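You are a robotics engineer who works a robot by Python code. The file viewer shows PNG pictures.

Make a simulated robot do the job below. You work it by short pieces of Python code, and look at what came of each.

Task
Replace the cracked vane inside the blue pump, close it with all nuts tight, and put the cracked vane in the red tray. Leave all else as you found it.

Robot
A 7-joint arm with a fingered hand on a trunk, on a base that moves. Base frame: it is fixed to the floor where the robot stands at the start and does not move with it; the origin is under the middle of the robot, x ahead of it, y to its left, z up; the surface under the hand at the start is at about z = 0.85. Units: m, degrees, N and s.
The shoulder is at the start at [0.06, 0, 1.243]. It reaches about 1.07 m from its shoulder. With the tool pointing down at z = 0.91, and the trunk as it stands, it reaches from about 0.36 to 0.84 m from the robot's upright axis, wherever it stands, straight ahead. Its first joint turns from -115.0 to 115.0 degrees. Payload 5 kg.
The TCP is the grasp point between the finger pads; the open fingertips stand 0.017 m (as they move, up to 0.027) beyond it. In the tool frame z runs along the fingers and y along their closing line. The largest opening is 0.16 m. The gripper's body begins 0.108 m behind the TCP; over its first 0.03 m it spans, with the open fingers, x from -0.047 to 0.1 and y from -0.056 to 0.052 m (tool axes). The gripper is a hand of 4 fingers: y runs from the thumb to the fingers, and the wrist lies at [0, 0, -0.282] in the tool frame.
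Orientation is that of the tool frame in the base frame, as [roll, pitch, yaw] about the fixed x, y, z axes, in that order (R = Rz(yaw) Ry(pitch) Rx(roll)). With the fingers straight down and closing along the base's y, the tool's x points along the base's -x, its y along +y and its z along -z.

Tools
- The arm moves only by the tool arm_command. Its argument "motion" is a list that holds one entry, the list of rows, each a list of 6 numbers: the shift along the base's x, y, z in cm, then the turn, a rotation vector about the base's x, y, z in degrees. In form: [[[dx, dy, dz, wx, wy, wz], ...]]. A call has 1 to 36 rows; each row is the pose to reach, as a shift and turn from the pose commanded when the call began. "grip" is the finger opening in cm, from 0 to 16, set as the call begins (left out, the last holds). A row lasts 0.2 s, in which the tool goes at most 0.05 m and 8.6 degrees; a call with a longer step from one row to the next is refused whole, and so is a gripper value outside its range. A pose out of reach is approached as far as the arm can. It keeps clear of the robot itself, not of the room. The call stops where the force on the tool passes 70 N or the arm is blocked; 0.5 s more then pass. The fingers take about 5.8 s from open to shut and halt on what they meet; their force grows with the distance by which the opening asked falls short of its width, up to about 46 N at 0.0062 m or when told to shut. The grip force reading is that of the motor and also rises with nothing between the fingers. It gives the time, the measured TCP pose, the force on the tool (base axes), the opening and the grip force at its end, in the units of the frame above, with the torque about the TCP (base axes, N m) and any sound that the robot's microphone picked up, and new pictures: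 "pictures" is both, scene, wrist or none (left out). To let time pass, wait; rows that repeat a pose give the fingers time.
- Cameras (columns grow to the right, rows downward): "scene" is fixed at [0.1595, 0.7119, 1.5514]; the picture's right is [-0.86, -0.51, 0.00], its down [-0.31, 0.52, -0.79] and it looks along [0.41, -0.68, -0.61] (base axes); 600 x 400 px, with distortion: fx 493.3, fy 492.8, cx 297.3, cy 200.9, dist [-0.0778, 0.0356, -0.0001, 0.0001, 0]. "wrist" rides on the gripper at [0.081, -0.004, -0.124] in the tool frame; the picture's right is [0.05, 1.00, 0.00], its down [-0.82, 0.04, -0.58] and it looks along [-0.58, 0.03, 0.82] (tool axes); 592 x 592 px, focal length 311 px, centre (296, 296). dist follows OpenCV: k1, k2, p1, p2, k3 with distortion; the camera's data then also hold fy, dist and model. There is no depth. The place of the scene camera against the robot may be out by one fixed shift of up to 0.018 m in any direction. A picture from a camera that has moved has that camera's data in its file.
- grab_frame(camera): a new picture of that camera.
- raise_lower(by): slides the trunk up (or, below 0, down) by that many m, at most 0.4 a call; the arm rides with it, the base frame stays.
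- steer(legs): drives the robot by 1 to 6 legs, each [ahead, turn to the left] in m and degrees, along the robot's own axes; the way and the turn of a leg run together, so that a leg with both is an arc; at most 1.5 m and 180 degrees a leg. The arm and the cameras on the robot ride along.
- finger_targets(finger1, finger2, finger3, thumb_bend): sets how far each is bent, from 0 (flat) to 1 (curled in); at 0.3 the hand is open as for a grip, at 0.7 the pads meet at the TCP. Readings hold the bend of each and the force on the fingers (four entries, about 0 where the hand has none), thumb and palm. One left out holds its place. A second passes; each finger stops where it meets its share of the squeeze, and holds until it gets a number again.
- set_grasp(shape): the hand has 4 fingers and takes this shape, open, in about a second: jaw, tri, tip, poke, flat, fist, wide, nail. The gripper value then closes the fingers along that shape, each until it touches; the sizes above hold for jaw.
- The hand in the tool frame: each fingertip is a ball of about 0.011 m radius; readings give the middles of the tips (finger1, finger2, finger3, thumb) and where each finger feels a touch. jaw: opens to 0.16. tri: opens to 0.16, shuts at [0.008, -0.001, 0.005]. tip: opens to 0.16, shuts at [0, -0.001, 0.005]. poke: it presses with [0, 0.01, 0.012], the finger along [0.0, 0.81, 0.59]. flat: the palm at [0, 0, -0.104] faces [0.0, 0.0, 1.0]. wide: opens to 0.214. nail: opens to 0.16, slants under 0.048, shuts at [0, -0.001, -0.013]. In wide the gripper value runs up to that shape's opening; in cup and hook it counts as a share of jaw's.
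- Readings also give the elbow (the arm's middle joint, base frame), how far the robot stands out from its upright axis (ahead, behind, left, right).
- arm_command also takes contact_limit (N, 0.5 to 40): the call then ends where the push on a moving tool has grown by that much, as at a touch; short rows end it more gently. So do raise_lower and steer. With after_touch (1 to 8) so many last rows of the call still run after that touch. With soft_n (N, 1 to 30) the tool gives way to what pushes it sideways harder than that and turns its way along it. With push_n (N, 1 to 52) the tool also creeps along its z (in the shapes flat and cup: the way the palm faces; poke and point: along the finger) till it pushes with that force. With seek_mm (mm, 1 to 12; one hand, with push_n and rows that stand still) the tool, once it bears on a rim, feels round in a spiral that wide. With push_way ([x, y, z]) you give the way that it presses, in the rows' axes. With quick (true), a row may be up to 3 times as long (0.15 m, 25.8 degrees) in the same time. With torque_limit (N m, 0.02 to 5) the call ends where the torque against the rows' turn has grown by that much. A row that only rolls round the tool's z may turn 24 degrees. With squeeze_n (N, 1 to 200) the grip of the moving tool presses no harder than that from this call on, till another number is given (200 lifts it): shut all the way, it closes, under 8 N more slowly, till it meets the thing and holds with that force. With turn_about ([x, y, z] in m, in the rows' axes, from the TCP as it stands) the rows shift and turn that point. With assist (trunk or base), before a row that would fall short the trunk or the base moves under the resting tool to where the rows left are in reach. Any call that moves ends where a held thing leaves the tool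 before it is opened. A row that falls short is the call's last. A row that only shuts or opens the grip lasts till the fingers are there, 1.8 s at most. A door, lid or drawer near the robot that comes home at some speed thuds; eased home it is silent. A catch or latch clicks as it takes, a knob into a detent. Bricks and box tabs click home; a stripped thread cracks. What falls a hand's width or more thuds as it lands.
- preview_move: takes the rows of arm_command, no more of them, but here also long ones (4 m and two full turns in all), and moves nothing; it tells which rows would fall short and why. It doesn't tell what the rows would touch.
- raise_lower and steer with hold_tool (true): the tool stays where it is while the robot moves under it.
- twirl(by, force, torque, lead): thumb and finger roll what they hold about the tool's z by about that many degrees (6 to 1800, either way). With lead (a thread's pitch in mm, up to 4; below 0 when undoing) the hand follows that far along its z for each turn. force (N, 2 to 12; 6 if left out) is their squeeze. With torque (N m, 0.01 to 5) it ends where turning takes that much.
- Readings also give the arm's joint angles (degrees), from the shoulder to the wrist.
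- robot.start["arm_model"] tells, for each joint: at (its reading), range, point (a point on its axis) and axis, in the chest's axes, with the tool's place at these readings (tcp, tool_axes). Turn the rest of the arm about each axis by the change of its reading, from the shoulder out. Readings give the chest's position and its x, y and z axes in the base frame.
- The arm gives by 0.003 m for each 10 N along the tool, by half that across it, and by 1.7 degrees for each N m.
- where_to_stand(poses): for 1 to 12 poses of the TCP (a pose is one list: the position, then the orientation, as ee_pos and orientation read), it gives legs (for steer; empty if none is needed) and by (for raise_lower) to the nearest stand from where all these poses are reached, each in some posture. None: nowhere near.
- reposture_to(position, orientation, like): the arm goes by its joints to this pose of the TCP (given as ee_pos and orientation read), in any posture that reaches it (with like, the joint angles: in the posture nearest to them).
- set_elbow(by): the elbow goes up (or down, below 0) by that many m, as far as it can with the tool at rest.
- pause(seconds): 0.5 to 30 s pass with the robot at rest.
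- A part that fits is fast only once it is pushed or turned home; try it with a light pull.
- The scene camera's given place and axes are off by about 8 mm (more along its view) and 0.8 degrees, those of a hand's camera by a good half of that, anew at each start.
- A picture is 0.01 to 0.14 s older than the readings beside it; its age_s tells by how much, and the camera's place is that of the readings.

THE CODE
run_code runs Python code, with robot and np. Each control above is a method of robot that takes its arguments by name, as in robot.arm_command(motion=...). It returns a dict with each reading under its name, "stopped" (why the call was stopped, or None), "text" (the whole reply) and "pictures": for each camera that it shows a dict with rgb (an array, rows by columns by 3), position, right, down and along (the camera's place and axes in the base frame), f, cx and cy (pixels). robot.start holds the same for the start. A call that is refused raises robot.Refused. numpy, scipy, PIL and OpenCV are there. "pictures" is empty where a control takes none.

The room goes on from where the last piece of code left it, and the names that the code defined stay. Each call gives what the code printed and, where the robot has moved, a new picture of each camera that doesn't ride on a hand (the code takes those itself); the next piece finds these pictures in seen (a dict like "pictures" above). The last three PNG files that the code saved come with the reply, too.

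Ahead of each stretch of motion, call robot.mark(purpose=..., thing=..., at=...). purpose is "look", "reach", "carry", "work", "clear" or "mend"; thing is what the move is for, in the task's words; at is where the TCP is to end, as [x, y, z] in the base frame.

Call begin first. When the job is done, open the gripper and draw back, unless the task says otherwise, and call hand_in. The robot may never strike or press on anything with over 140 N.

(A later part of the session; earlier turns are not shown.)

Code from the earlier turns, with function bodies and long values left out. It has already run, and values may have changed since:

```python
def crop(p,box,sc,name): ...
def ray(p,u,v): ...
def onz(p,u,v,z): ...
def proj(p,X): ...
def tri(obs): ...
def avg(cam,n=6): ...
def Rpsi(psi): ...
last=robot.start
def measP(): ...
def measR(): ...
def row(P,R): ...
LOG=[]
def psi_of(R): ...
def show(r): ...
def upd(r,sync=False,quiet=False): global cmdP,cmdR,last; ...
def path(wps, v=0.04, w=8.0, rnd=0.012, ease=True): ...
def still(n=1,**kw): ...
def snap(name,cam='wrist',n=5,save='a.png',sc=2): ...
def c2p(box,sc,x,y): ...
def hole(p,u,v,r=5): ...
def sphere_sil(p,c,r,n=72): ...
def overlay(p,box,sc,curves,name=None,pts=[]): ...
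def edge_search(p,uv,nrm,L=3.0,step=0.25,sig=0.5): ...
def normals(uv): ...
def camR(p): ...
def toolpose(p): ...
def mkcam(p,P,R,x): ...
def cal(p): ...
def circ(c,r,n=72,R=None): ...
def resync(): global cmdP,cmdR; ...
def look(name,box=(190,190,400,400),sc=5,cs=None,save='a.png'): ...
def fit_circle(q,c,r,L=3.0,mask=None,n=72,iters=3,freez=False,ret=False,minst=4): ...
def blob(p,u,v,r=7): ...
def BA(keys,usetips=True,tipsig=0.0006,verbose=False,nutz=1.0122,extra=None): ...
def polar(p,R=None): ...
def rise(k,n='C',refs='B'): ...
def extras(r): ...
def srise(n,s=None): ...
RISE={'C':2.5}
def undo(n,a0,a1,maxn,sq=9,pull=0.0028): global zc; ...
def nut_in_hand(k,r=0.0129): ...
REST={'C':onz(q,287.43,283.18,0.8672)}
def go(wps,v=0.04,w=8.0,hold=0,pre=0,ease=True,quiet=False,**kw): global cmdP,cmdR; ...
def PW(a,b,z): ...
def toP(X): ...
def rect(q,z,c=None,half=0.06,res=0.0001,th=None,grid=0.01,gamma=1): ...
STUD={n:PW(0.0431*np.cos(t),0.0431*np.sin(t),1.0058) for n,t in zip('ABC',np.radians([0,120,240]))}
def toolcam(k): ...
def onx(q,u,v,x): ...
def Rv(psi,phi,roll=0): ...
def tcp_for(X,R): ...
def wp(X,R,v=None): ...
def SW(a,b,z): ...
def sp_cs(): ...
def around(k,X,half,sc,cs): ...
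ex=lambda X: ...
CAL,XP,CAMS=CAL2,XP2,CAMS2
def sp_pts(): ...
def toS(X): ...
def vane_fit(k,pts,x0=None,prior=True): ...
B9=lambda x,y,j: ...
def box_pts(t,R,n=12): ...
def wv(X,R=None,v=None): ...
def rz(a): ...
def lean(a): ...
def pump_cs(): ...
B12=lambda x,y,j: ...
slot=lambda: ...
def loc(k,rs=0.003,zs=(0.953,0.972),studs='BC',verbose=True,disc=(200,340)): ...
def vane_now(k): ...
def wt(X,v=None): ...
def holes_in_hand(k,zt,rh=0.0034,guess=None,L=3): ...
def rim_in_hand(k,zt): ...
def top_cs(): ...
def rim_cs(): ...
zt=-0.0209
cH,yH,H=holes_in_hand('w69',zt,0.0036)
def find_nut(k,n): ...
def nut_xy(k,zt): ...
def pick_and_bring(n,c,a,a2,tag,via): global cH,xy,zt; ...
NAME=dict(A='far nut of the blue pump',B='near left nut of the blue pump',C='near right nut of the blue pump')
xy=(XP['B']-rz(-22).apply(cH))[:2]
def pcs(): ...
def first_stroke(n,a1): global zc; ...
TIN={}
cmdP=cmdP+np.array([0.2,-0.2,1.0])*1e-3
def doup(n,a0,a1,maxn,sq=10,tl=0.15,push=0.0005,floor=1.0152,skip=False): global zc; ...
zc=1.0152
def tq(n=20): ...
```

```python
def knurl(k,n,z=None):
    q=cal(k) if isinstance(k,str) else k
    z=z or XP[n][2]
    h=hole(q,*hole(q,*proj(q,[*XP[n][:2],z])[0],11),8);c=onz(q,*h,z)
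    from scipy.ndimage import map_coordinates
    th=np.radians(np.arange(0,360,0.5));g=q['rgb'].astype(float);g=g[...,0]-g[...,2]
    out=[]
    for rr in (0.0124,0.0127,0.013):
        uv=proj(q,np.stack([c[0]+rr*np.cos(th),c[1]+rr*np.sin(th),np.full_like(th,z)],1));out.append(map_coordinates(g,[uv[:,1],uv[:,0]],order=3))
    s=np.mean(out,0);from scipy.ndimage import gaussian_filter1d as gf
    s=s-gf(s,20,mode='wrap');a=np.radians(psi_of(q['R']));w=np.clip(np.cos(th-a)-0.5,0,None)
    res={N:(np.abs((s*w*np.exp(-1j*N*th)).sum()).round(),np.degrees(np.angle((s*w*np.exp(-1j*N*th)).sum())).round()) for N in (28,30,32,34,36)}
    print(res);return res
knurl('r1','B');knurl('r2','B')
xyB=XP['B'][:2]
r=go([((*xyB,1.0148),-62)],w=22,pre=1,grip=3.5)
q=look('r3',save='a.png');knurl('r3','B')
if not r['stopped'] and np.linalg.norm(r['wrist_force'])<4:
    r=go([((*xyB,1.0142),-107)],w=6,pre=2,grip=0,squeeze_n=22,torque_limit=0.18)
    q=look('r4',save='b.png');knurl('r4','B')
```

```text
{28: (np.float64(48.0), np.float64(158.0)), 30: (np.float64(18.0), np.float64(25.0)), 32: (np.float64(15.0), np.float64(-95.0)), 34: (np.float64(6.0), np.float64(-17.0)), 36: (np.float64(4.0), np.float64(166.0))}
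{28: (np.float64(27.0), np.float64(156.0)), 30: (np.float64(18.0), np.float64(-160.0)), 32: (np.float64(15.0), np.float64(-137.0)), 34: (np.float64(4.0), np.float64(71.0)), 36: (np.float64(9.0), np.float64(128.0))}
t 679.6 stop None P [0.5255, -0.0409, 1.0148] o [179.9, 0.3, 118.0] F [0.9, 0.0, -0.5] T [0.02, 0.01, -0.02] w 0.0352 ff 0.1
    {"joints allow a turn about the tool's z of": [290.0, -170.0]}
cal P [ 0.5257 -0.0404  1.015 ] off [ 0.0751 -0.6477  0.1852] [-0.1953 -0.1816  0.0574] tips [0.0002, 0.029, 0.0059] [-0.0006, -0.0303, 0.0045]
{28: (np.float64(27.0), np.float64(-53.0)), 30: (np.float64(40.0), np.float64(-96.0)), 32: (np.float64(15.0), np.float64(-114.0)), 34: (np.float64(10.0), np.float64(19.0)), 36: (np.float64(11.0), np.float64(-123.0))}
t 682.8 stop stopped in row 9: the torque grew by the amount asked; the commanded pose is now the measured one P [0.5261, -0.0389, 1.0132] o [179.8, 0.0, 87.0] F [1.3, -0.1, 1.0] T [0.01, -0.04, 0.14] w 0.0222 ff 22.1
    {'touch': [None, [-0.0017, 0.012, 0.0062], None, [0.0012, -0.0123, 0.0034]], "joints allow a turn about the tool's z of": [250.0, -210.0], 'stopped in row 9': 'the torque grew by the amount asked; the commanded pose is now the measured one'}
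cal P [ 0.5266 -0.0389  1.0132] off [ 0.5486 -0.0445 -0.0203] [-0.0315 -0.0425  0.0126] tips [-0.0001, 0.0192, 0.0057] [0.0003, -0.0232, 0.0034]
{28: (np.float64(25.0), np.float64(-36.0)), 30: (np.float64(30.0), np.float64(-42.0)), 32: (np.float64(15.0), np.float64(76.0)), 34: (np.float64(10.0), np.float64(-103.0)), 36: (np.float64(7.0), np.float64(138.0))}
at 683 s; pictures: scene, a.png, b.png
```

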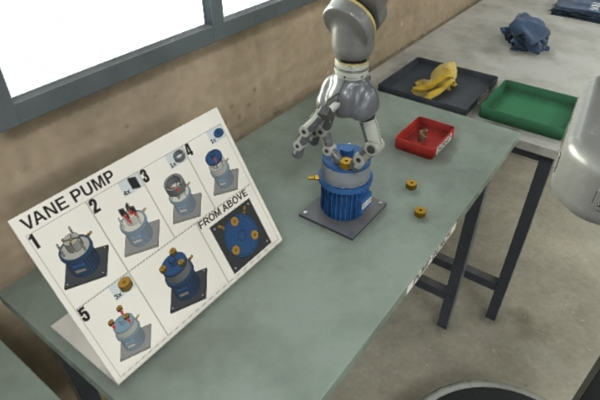

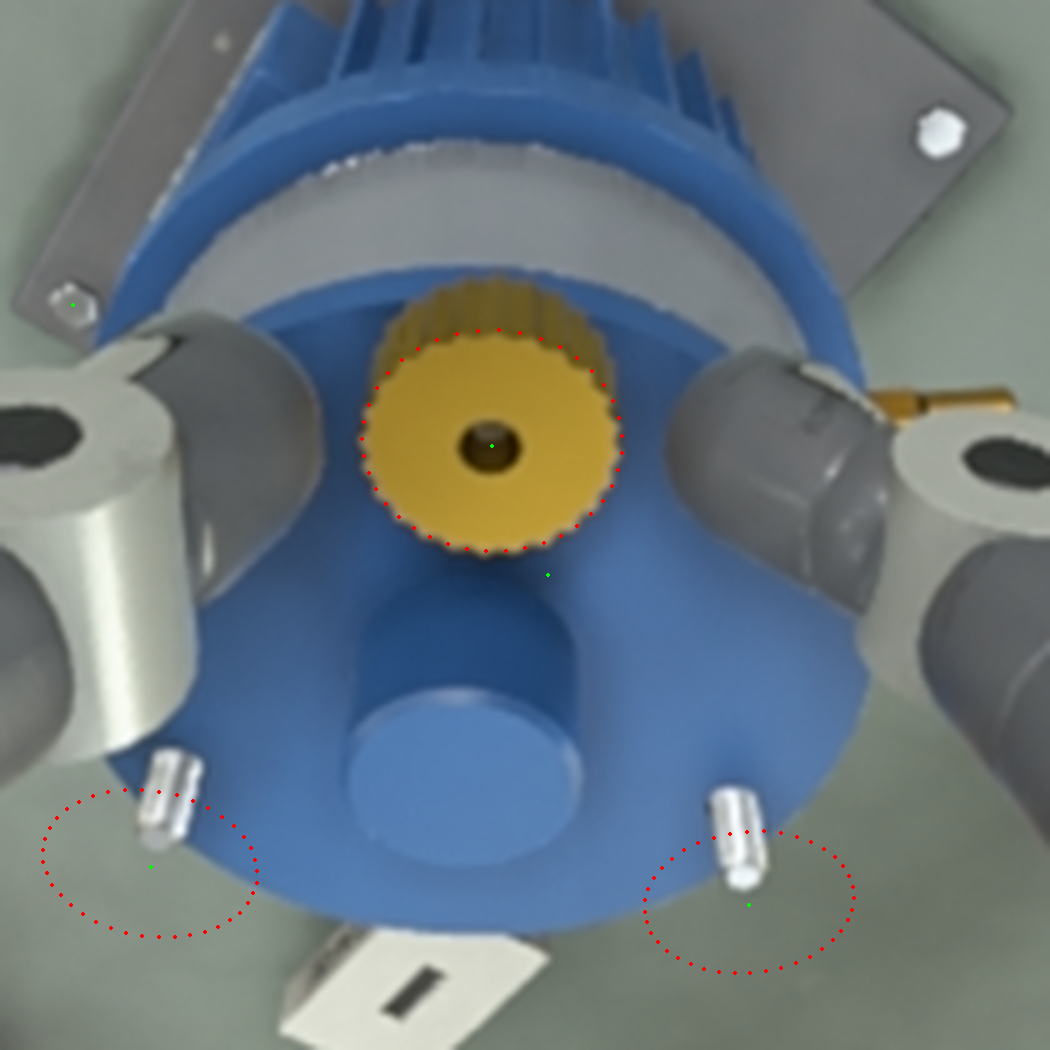

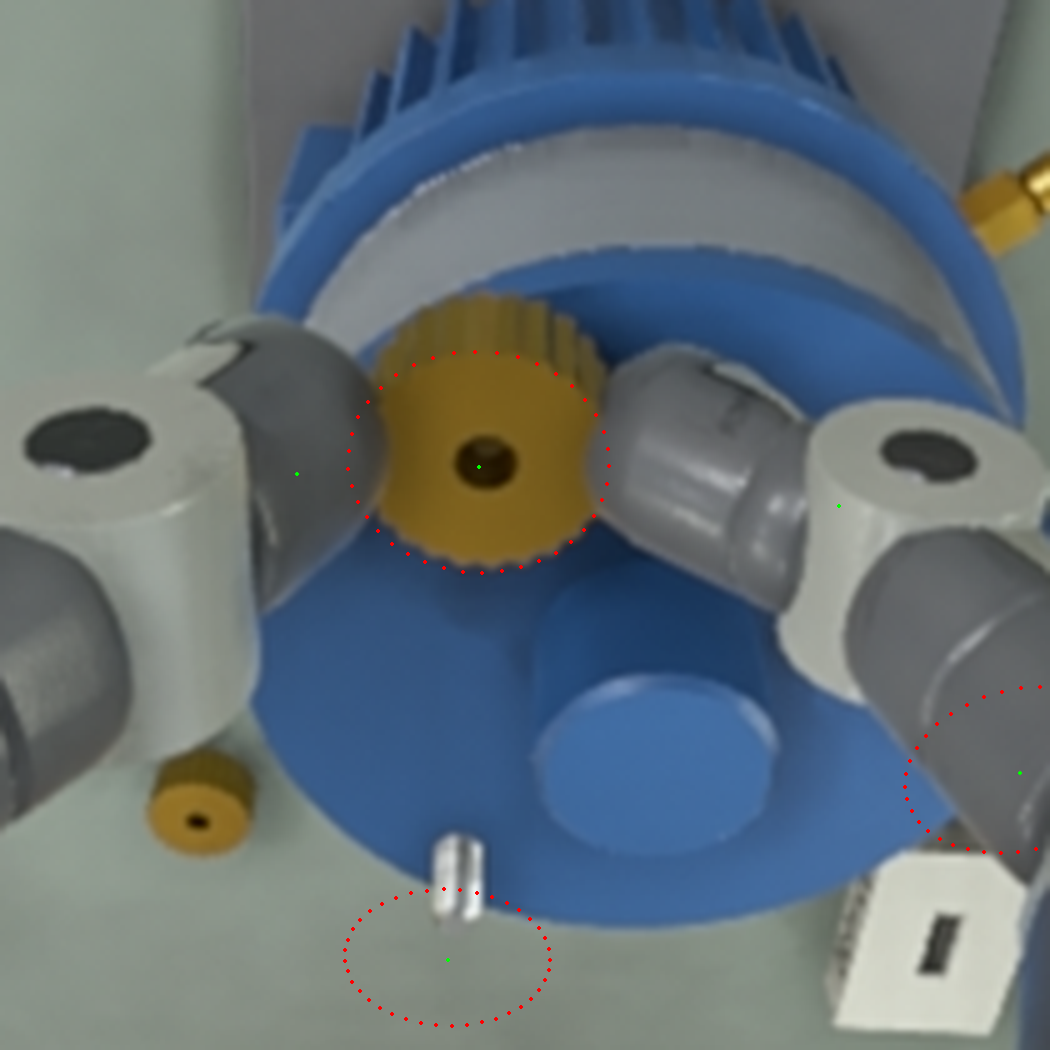

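```python
robot.mark(purpose='clear',thing=NAME['B'],at=[*xyB,1.05])
r=go([((*xyB,1.03),None,0.012),((*xyB,1.05),-88,0.02)],pre=1,grip=4.4)
assert not r['stopped'] and np.linalg.norm(r['wrist_force'])<4
x,y=REST['A'][:2];a=35
robot.mark(purpose='reach',thing=NAME['A'],at=[x,y,0.8695])
r=go([((0.45,-0.10,1.052),-15),((x,y,0.97),a),((x,y,0.91),a),((x,y,0.892),a,0.014)])
q=look('kA',save='a.png',cs=[circ(np.array([x,y,0.8675]),0.013,40)]);c=find_nut('kA','A');print(REST['A'],last['joint angles'] if 'joint angles' in last else '')
```

```text
t 685.1 stop None P [0.524, -0.0402, 1.0514] o [180.0, 0.4, 91.9] F [0.3, 0.5, 0.2] T [0.02, 0.02, 0.02] w 0.044 ff 0.0
    {"joints allow a turn about the tool's z of": [270.0, -200.0]}
t 689.5 stop None P [0.3919, -0.1485, 0.8926] o [179.9, 0.1, -145.0] F [0.5, 0.5, 0.0] T [-0.03, -0.01, 0.0] w 0.0439 ff 0.1
    {"joints allow a turn about the tool's z of": [360.0, -160.0]}
cal P [ 0.3913 -0.1488  0.8934] off [ 1.3496 -0.3845  1.4305] [ 0.1207 -0.05    0.0485] tips [-0.0002, 0.0321, 0.006] [-0.0005, -0.0344, 0.0037]
nut [ 0.3899 -0.1487  0.8675] rel [ -1.3675   0.1049 -25.9305]
[ 0.3899 -0.1484  0.8672] [21.2, 53.5, -3.0, 128.2, -55.8, -3.6, -90.5]
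at 689 s; pictures: scene, a.png
```

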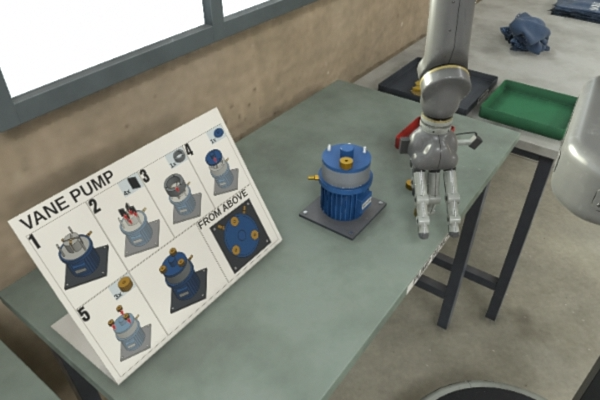

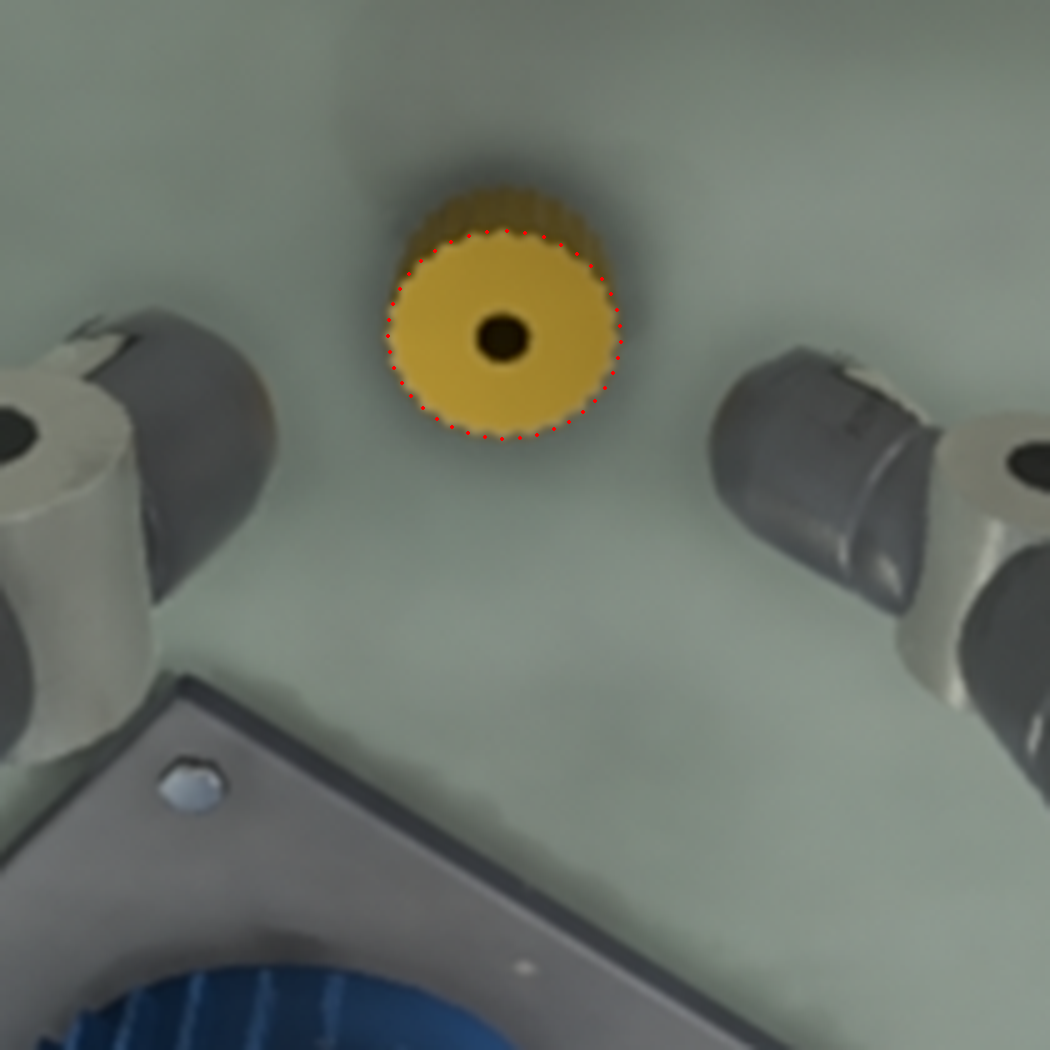

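```python
pick_and_bring('A',(c+REST['A'])/2,35,40,'pA',[((0.40,-0.145,1.01),36),((0.45,-0.13,1.055),38),((0.57,-0.087,1.058),40)])
print(zt,cH,xy)
```

```text
t 690.6 stop None P [0.3897, -0.1479, 0.8699] o [180.0, 0.1, -145.0] F [0.0, -0.1, -0.1] T [0.01, 0.02, -0.01] w 0.0439 ff 0.1
    {"joints allow a turn about the tool's z of": [360.0, -160.0]}
t 692.3 stop None P [0.3895, -0.1479, 0.87] o [180.0, 0.1, -145.0] F [-0.4, 0.0, -0.8] T [0.04, 0.02, 0.02] w 0.0223 ff 10.0
    {'mean force': [-0.07, -0.05, -0.12], 'touch': [None, [0.0008, 0.011, 0.0065], None, [-0.0011, -0.0148, 0.0047]], "joints allow a turn about the tool's z of": [360.0, -160.0]}
cal P [ 0.3898 -0.1486  0.8702] off [-0.0667 -0.0485  0.6573] [ 0.0139 -0.0916 -0.02  ] tips [0.0, 0.0186, 0.0068] [-0.0004, -0.0251, 0.004]
pAa hole [284.4 281.1] in hand [ 0.188  -1.5817 -2.6573]
t 695.5 stop None P [0.5854, -0.0813, 1.0332] o [-179.7, 0.2, -140.2] F [-1.1, 0.1, -0.5] T [0.0, 0.01, -0.03] w 0.0216 ff 10.1
    {'touch': [None, [0.0019, 0.012, 0.0057], None, [-0.0007, -0.0136, 0.0042]], "joints allow a turn about the tool's z of": [360.0, -60.0]}
cal P [ 0.5858 -0.0813  1.0338] off [ 0.447  -0.5049  1.7679] [-0.0364 -0.3541 -0.2407] tips [0.0, 0.0186, 0.0068] [-0.0004, -0.0242, 0.0032]
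pAb hole [285.4 280.9] in hand [ 0.0487 -1.0599 -2.6573]
-0.0026572972886910184 [ 0.     -0.0011 -0.0027] [ 0.5854 -0.0808]
at 696 s; pictures: scene, b.png, a.png
```

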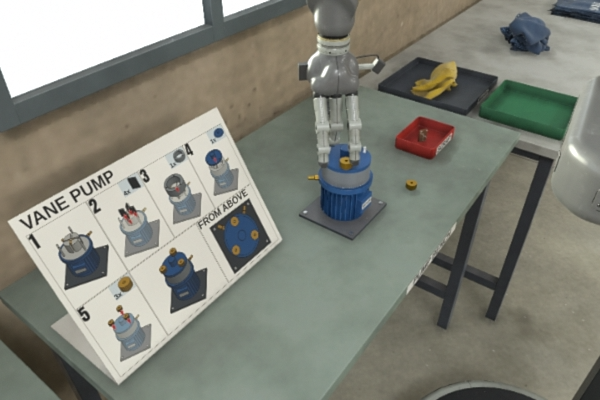

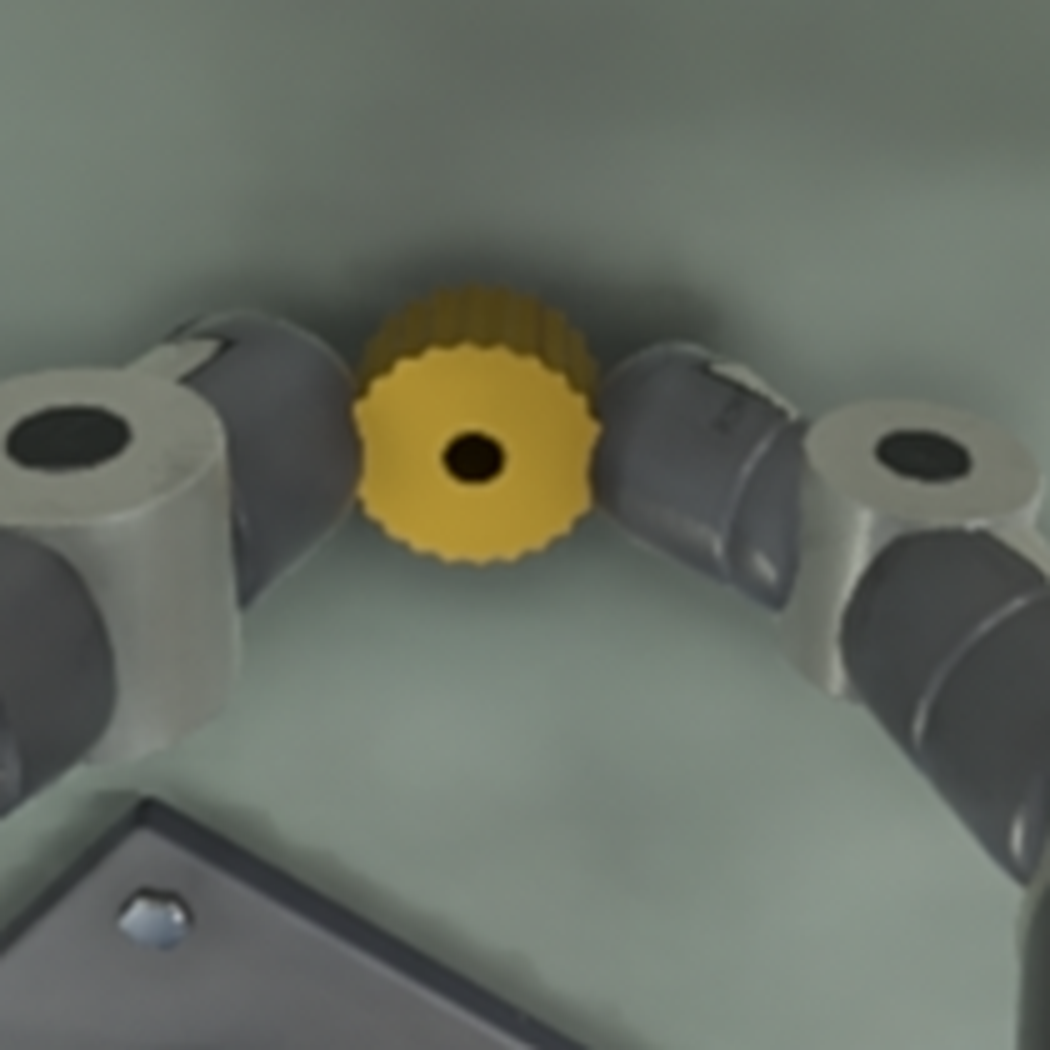

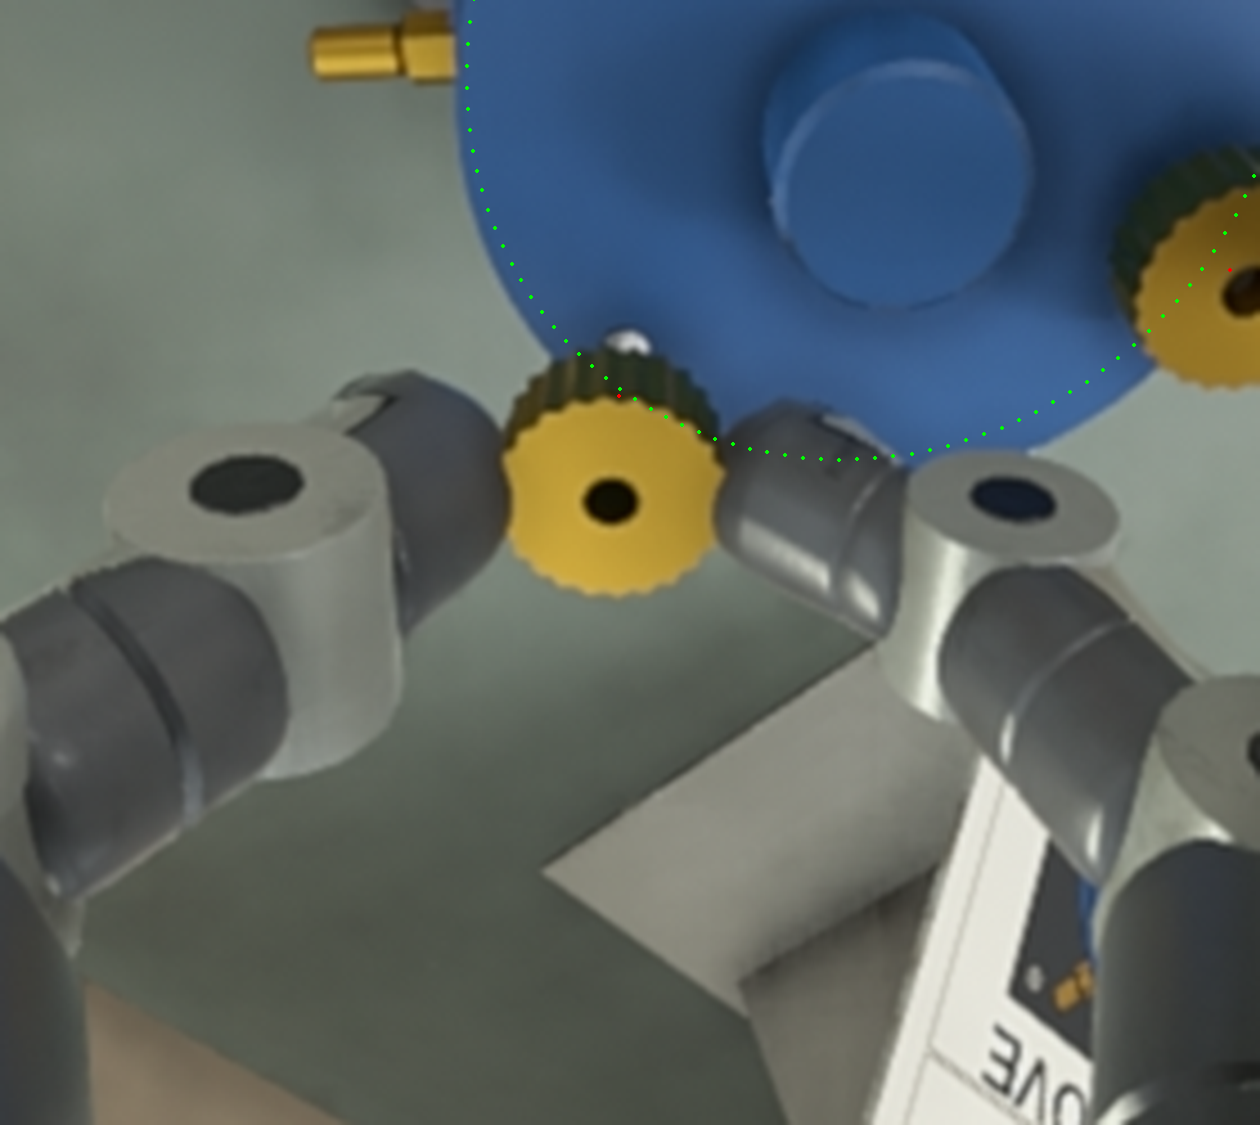

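```python
n='A';a2=40
xy=(XP[n]-rz(a2).apply(cH))[:2];print(xy,STUD[n])
r=go([((*xy,1.028),a2,0.002),((*xy,1.0152),a2,0.0018)],contact_limit=3.5)
q=look('pAc',save='a.png');nut_xy('pAc',zt);print(cmdP)
```

```text
[ 0.5858 -0.0811] [ 0.5868 -0.0818  1.0058]
t 698.2 stop stopped in row 11: the force on the tool changed by as much as was asked; the commanded pose now lies on the row's line, as far along as the tool got P [0.5843, -0.0816, 1.0177] o [-179.8, 0.2, -140.1] F [1.9, 1.0, -3.0] T [0.02, 0.0, 0.04] w 0.0213 ff 9.7
    {'touch': [None, [0.0013, 0.012, 0.0062], None, [-0.0011, -0.0137, 0.0037]], "joints allow a turn about the tool's z of": [360.0, -60.0], 'stopped in row 11': "the force on the tool changed by as much as was asked; the commanded pose now lies on the row's line, as far along as the tool got"}
cal P [ 0.5848 -0.0805  1.0179] off [-1.0072  0.5599  0.2318] [ 0.0379 -0.317  -0.1944] tips [0.0, 0.0186, 0.0068] [-0.0004, -0.0242, 0.0032]
pAc hole [285.2 281.7] in hand [ 0.4842 -1.1596 -2.6573]
[ 0.5858 -0.0811  1.0177]
at 698 s; pictures: scene, a.png
```

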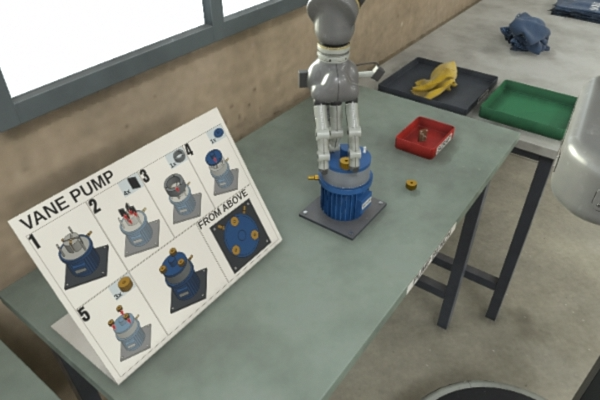

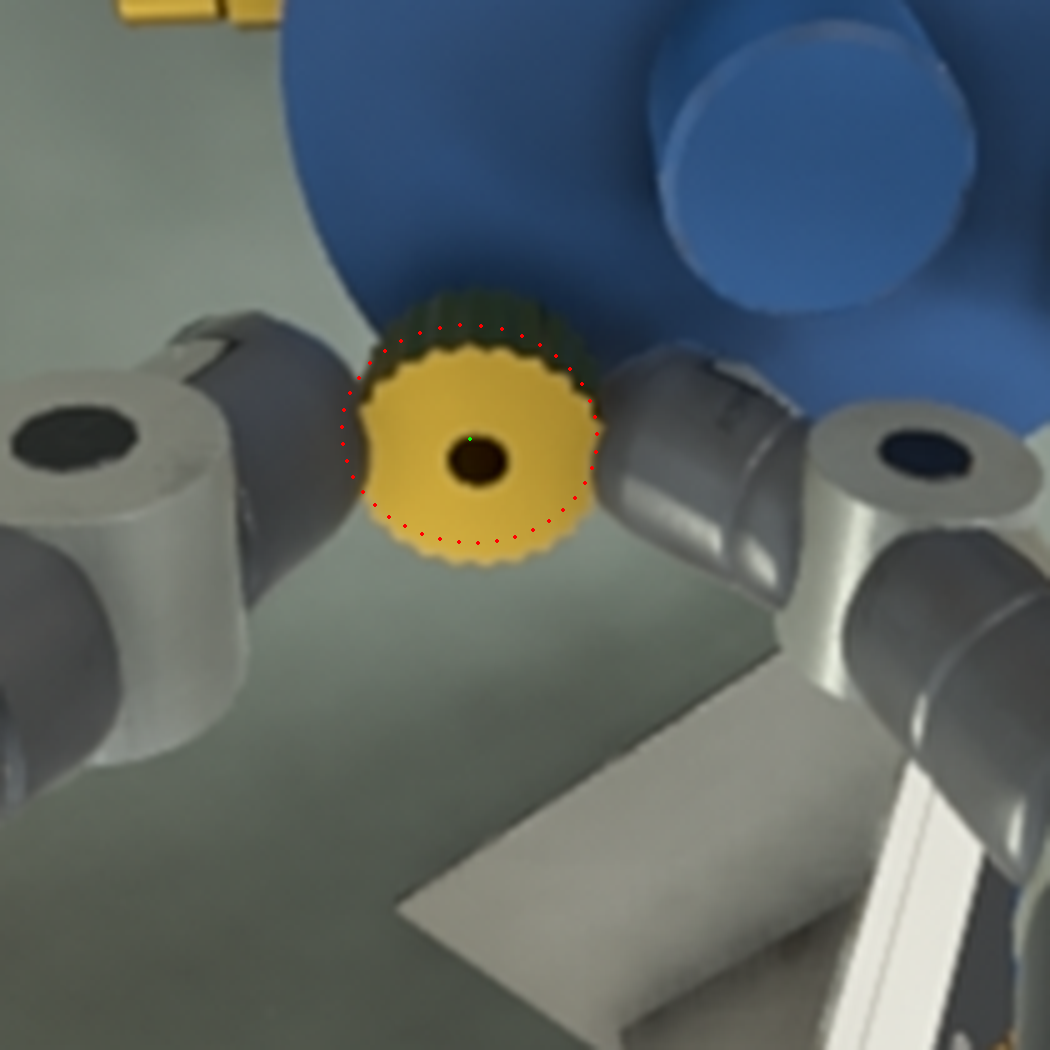

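```python
first_stroke('A',-45)
q=look('pAd',save='a.png');nut_xy('pAd',zt)
RISE['A']=4.0;print('rise',srise('A'))
if np.linalg.norm(last['wrist_force'])<10:
    print(doup('A',40,-45,4),TIN);RISE['A']=3.0;print('rise',srise('A'))
    q=look('pAe',save='b.png')
```

```text
t 699.9 stop None P [0.5873, -0.0815, 1.0182] o [-179.9, 0.1, 134.7] F [1.4, 2.2, 0.3] T [0.08, -0.06, 0.06] w 0.0208 ff 10.3
    {'touch': [None, [0.0005, 0.0128, 0.006], None, [-0.0012, -0.0134, 0.0042]], "joints allow a turn about the tool's z of": [300.0, -140.0]}
cal P [ 0.5869 -0.0811  1.0178] off [-0.3293 -0.0369  0.9334] [-0.1281 -0.0465 -0.2424] tips [0.0, 0.0207, 0.0062] [-0.0004, -0.0242, 0.0032]
pAd hole [286.9 281.9] in hand [ 0.5779 -0.3203 -2.6573]
rise 3.844492876548125
0 705.2 1.0168 1.0179 [0.5869, -0.0819, 1.0176] -45.2 [-0.4, 0.2, 0.5] 0.03 0.0211 9.8 [288.1 282.2] {}
1 710.5 1.0166 1.0165 [0.586, -0.0827, 1.0163] -45.0 [0.4, 2.1, -0.1] 0.02 0.0207 10.0 [288.  283.1] {}
2 715.8 1.0163 1.0184 [0.5868, -0.082, 1.017] -45.2 [1.9, 1.4, -0.3] 0.03 0.0217 9.7 [287.2 283. ] {}
3 721.2 1.0161 1.0181 [0.5867, -0.0808, 1.0163] -45.3 [1.3, 3.5, -0.5] 0.03 0.0227 9.9 [287.5 282.4] {}
None {'B': np.float64(1618.5008224095736), 'A': np.float64(425.69908825772046)}
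rise 2.8935568352819216
cal P [ 0.5868 -0.0807  1.0164] off [0.2275 1.1962 0.8338] [ 0.1736 -0.0152 -0.2948] tips [0.0002, 0.0204, 0.0063] [-0.0002, -0.0235, 0.0039]
at 721 s; pictures: scene, a.png, b.png
```

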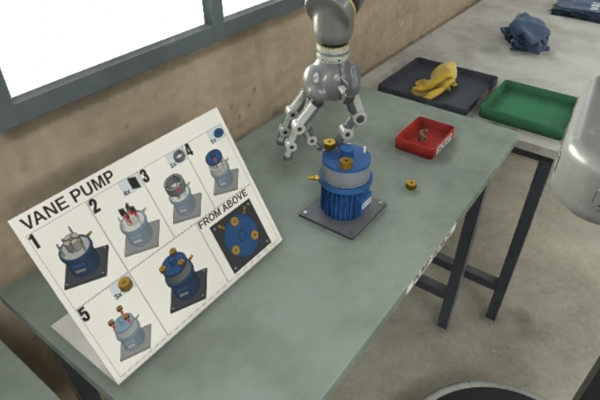

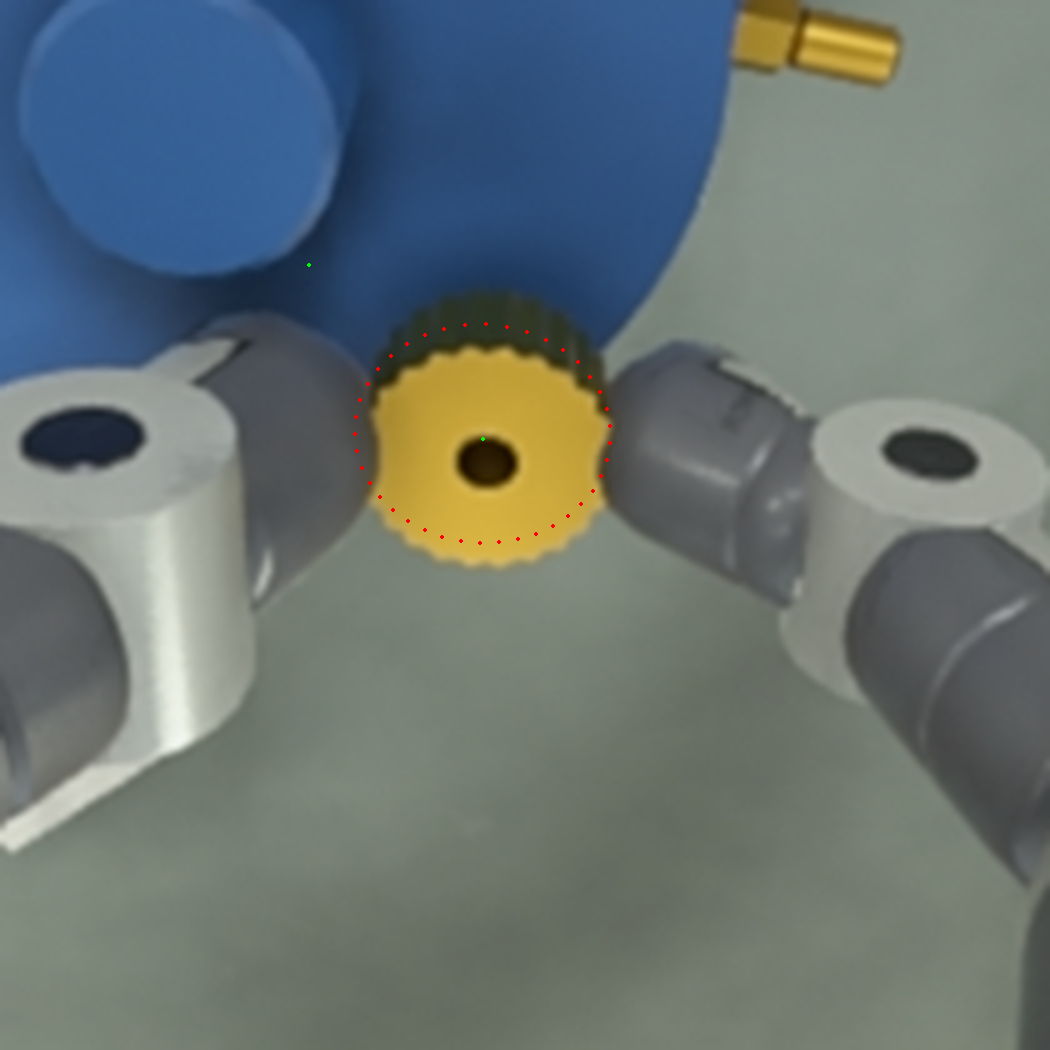

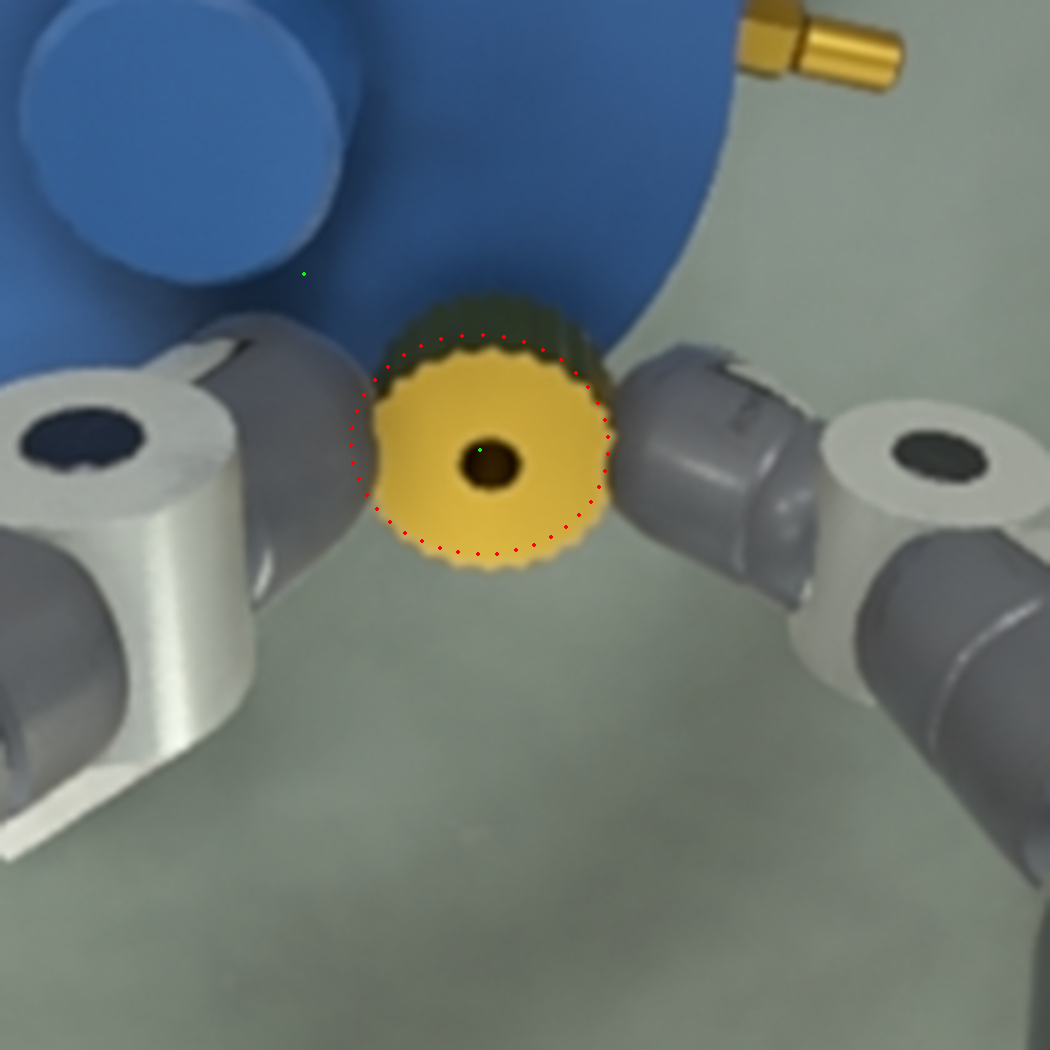

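```python
print(doup('A',40,-45,11),TIN);RISE['A']=0.4;print('rise',srise('A'))
q=look('pAf',save='b.png')
```

```text
0 726.8 1.0159 1.0171 [0.5863, -0.0819, 1.0156] -45.1 [-0.1, 1.3, -0.2] 0.03 0.0209 10.0 [287.9 282.8] {}
1 732.7 1.0156 1.0153 [0.5858, -0.0821, 1.0166] -45.1 [2.1, 1.5, 0.0] 0.06 0.0206 10.2 [288.  283.3] {}
2 738.0 1.0154 1.016 [0.5868, -0.0813, 1.0146] -45.6 [-2.5, 3.0, 0.1] 0.01 0.0226 10.2 [287.9 283. ] {}
3 743.4 1.0152 1.016 [0.5868, -0.0825, 1.0158] -45.1 [-1.3, 2.3, 0.5] 0.03 0.0216 9.7 [289.  281.9] {}
4 748.5 1.0152 1.0162 [0.5856, -0.0827, 1.0143] -45.6 [-2.6, 2.6, 0.1] -0.02 0.0233 9.8 [288.3 282.7] {}
5 753.8 1.0152 1.0162 [0.5867, -0.0824, 1.0158] -45.1 [-0.9, 0.6, -0.2] 0.03 0.0206 9.7 [288.2 280.7] {}
6 759.3 1.0152 1.0169 [0.5869, -0.082, 1.0164] -45.1 [0.3, 1.6, -0.8] 0.06 0.0209 10.0 [287.7 280.8] {}
7 764.6 1.0152 1.0156 [0.5844, -0.0828, 1.0181] -45.3 [-0.5, -0.3, 0.1] 0.04 0.0196 10.1 [289.  280.5] {}
8 769.7 1.0152 1.0183 [0.5872, -0.0814, 1.0163] -45.3 [1.9, 1.1, -0.1] 0.04 0.0206 10.1 [288.1 281.1] {}
9 775.0 1.0152 1.0172 [0.5882, -0.082, 1.0165] -45.3 [0.0, -2.4, 0.8] -0.01 0.0206 9.5 [287.  279.9] {}
10 780.3 1.0152 1.0159 [0.5865, -0.0824, 1.0147] -45.2 [0.0, 0.7, -0.8] 0.03 0.0204 9.9 [287.7 280.6] {}
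None {'B': np.float64(1618.5008224095736), 'A': np.float64(1363.4972177750167)}
rise 0.2338682809897861
cal P [ 0.5863 -0.0818  1.015 ] off [-0.2027  0.1052  0.333 ] [ 0.2214 -0.2621 -0.1842] tips [0.0, 0.0199, 0.0062] [-0.0004, -0.0235, 0.004]
at 780 s; pictures: scene, b.png
```

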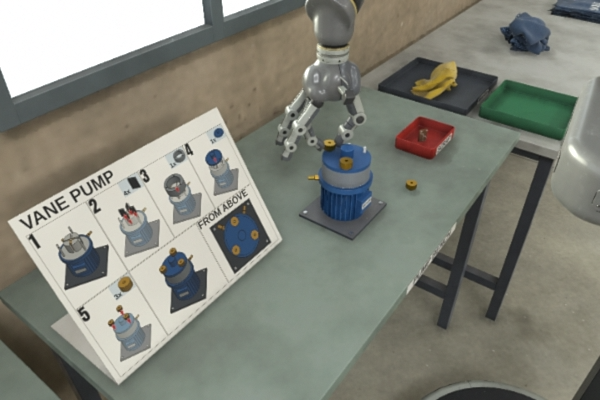

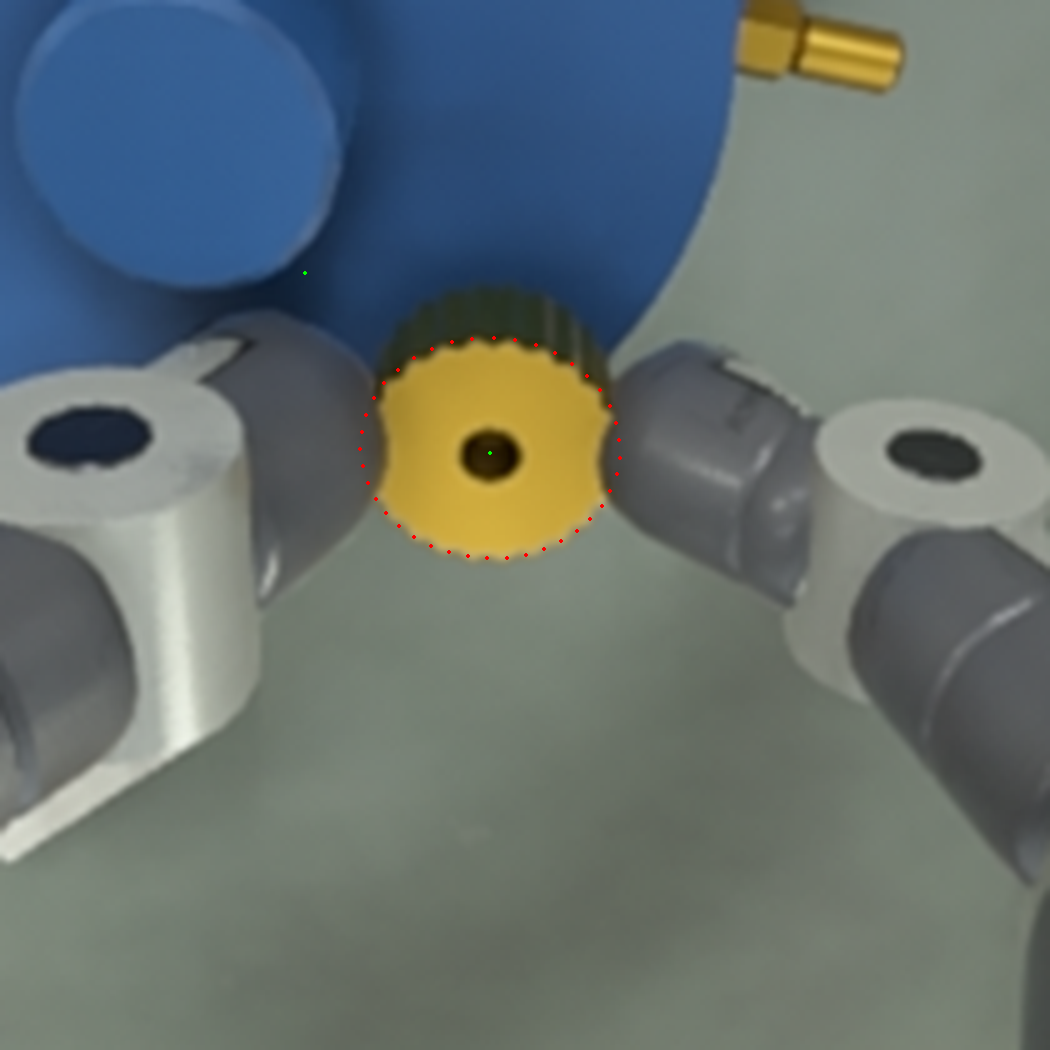

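```python
def snug(n,a0,a1,maxn=2,z0=1.0148,z1=1.0140,sq=22,tl=0.18):
    xy=XP[n][:2]
    for i in range(maxn):
        r=go([((*xy,z0),a0)],w=22,pre=1,grip=3.5)
        if r['stopped'] or np.linalg.norm(r['wrist_force'])>4: return 'odd'
        r=go([((*xy,z1),a1)],w=7,pre=2,grip=0,squeeze_n=sq,torque_limit=tl);TIN[n]+=a0-psi_of(measR())
        print('rise',srise(n),TIN[n])
        if r['stopped']: return 'stop'
print(snug('A',40,-45));q=look('pAg',save='b.png')
```

```text
t 783.1 stop None P [0.5862, -0.0819, 1.0176] o [-179.9, 0.2, -140.0] F [-0.2, -0.2, -0.6] T [-0.01, 0.02, 0.0] w 0.0349 ff 0.0
    {"joints allow a turn about the tool's z of": [360.0, -60.0]}
t 787.5 stop None P [0.5849, -0.0826, 1.0159] o [179.7, 0.1, 134.8] F [-1.4, 0.5, -0.1] T [0.04, 0.04, 0.0] w 0.0212 ff 21.7
    {'touch': [None, [0.0001, 0.0131, 0.0052], None, [-0.0001, -0.0122, 0.0037]], "joints allow a turn about the tool's z of": [300.0, -140.0]}
rise 0.036070908043282654 1448.6966087407338
t 790.2 stop None P [0.5849, -0.0821, 1.016] o [179.8, 0.1, -139.7] F [-0.5, -0.8, 0.1] T [-0.01, -0.02, 0.02] w 0.0359 ff 0.1
    {"joints allow a turn about the tool's z of": [360.0, -60.0]}
t 794.6 stop None P [0.585, -0.0821, 1.0158] o [179.9, 0.2, 134.9] F [-2.2, 1.6, -0.8] T [0.02, 0.01, 0.1] w 0.0215 ff 22.3
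    {'touch': [None, [-0.0012, 0.0129, 0.0055], None, [0.0001, -0.0121, 0.0044]], "joints allow a turn about the tool's z of": [300.0, -140.0]}
rise -0.3468311397758029 1533.7965657159195
None
cal P [ 0.5856 -0.0818  1.0154] off [-0.9813  0.0692  1.3716] [-0.05   -0.2806 -0.0747] tips [-0.0002, 0.0199, 0.0061] [-0.0005, -0.0218, 0.0029]
at 795 s; pictures: scene, b.png
```

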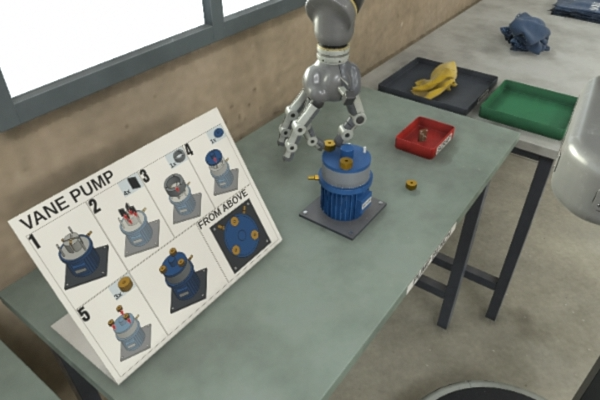

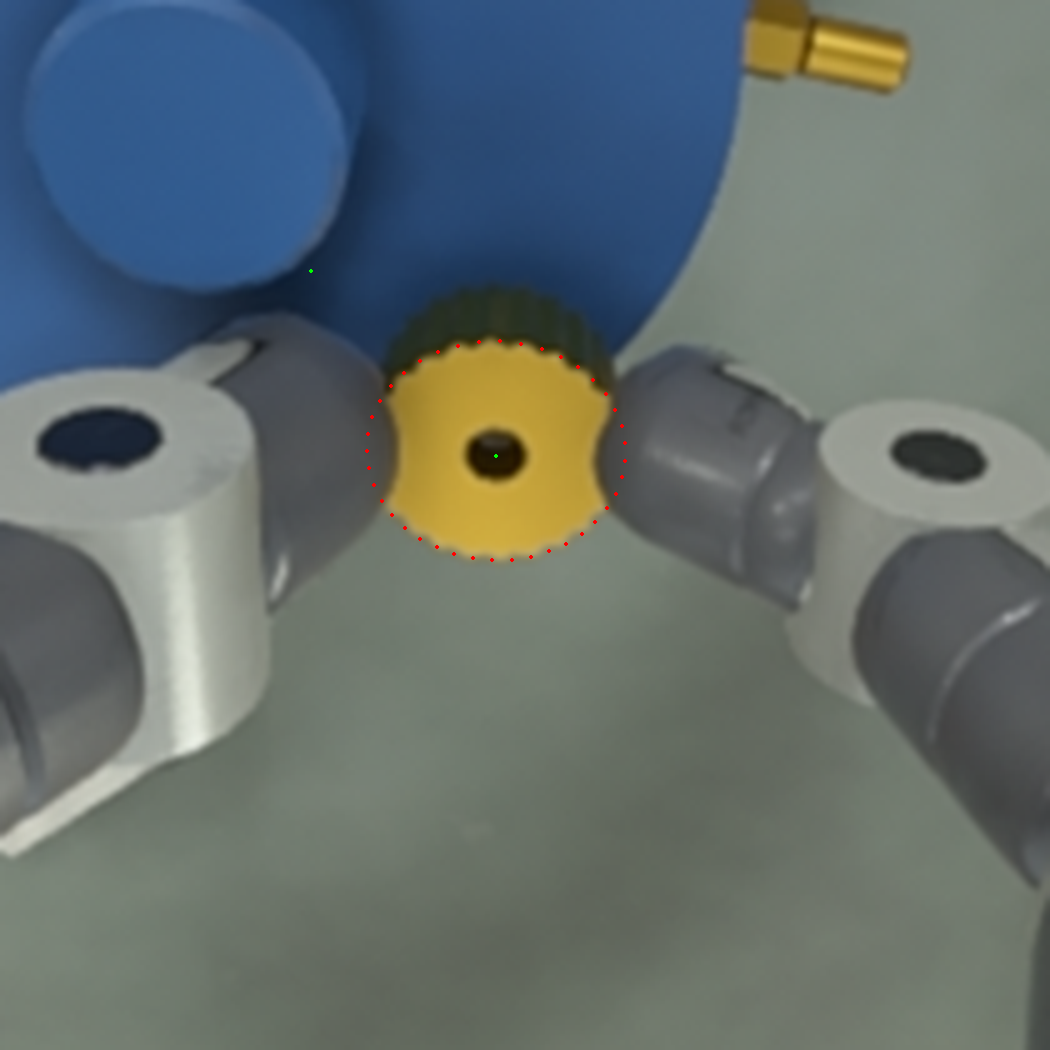

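```python
print(snug('A',5,-45,maxn=1,z0=1.0135,z1=1.0128));q=look('pAh',save='b.png')
```

```text
t 796.8 stop None P [0.5848, -0.0824, 1.0156] o [179.8, 0.3, -174.8] F [0.5, 0.2, 0.3] T [0.02, 0.02, 0.02] w 0.0354 ff 0.0
    {"joints allow a turn about the tool's z of": [350.0, -90.0]}
t 800.1 stop None P [0.5855, -0.0824, 1.0147] o [-180.0, 0.0, 135.0] F [1.2, 2.2, -0.3] T [0.06, 0.02, 0.15] w 0.023 ff 22.7
    {'touch': [None, [0.0009, 0.0122, 0.0052], None, [0.0004, -0.0132, 0.0029]], "joints allow a turn about the tool's z of": [300.0, -150.0]}
rise -0.36559359892104903 1583.7965657159195
None
cal P [ 0.5862 -0.0817  1.0143] off [-0.3187  0.2324  1.5059] [-0.0017 -0.0098  0.0413] tips [0.0005, 0.02, 0.0045] [-0.0002, -0.0213, 0.0029]
at 800 s; pictures: scene, b.png
```

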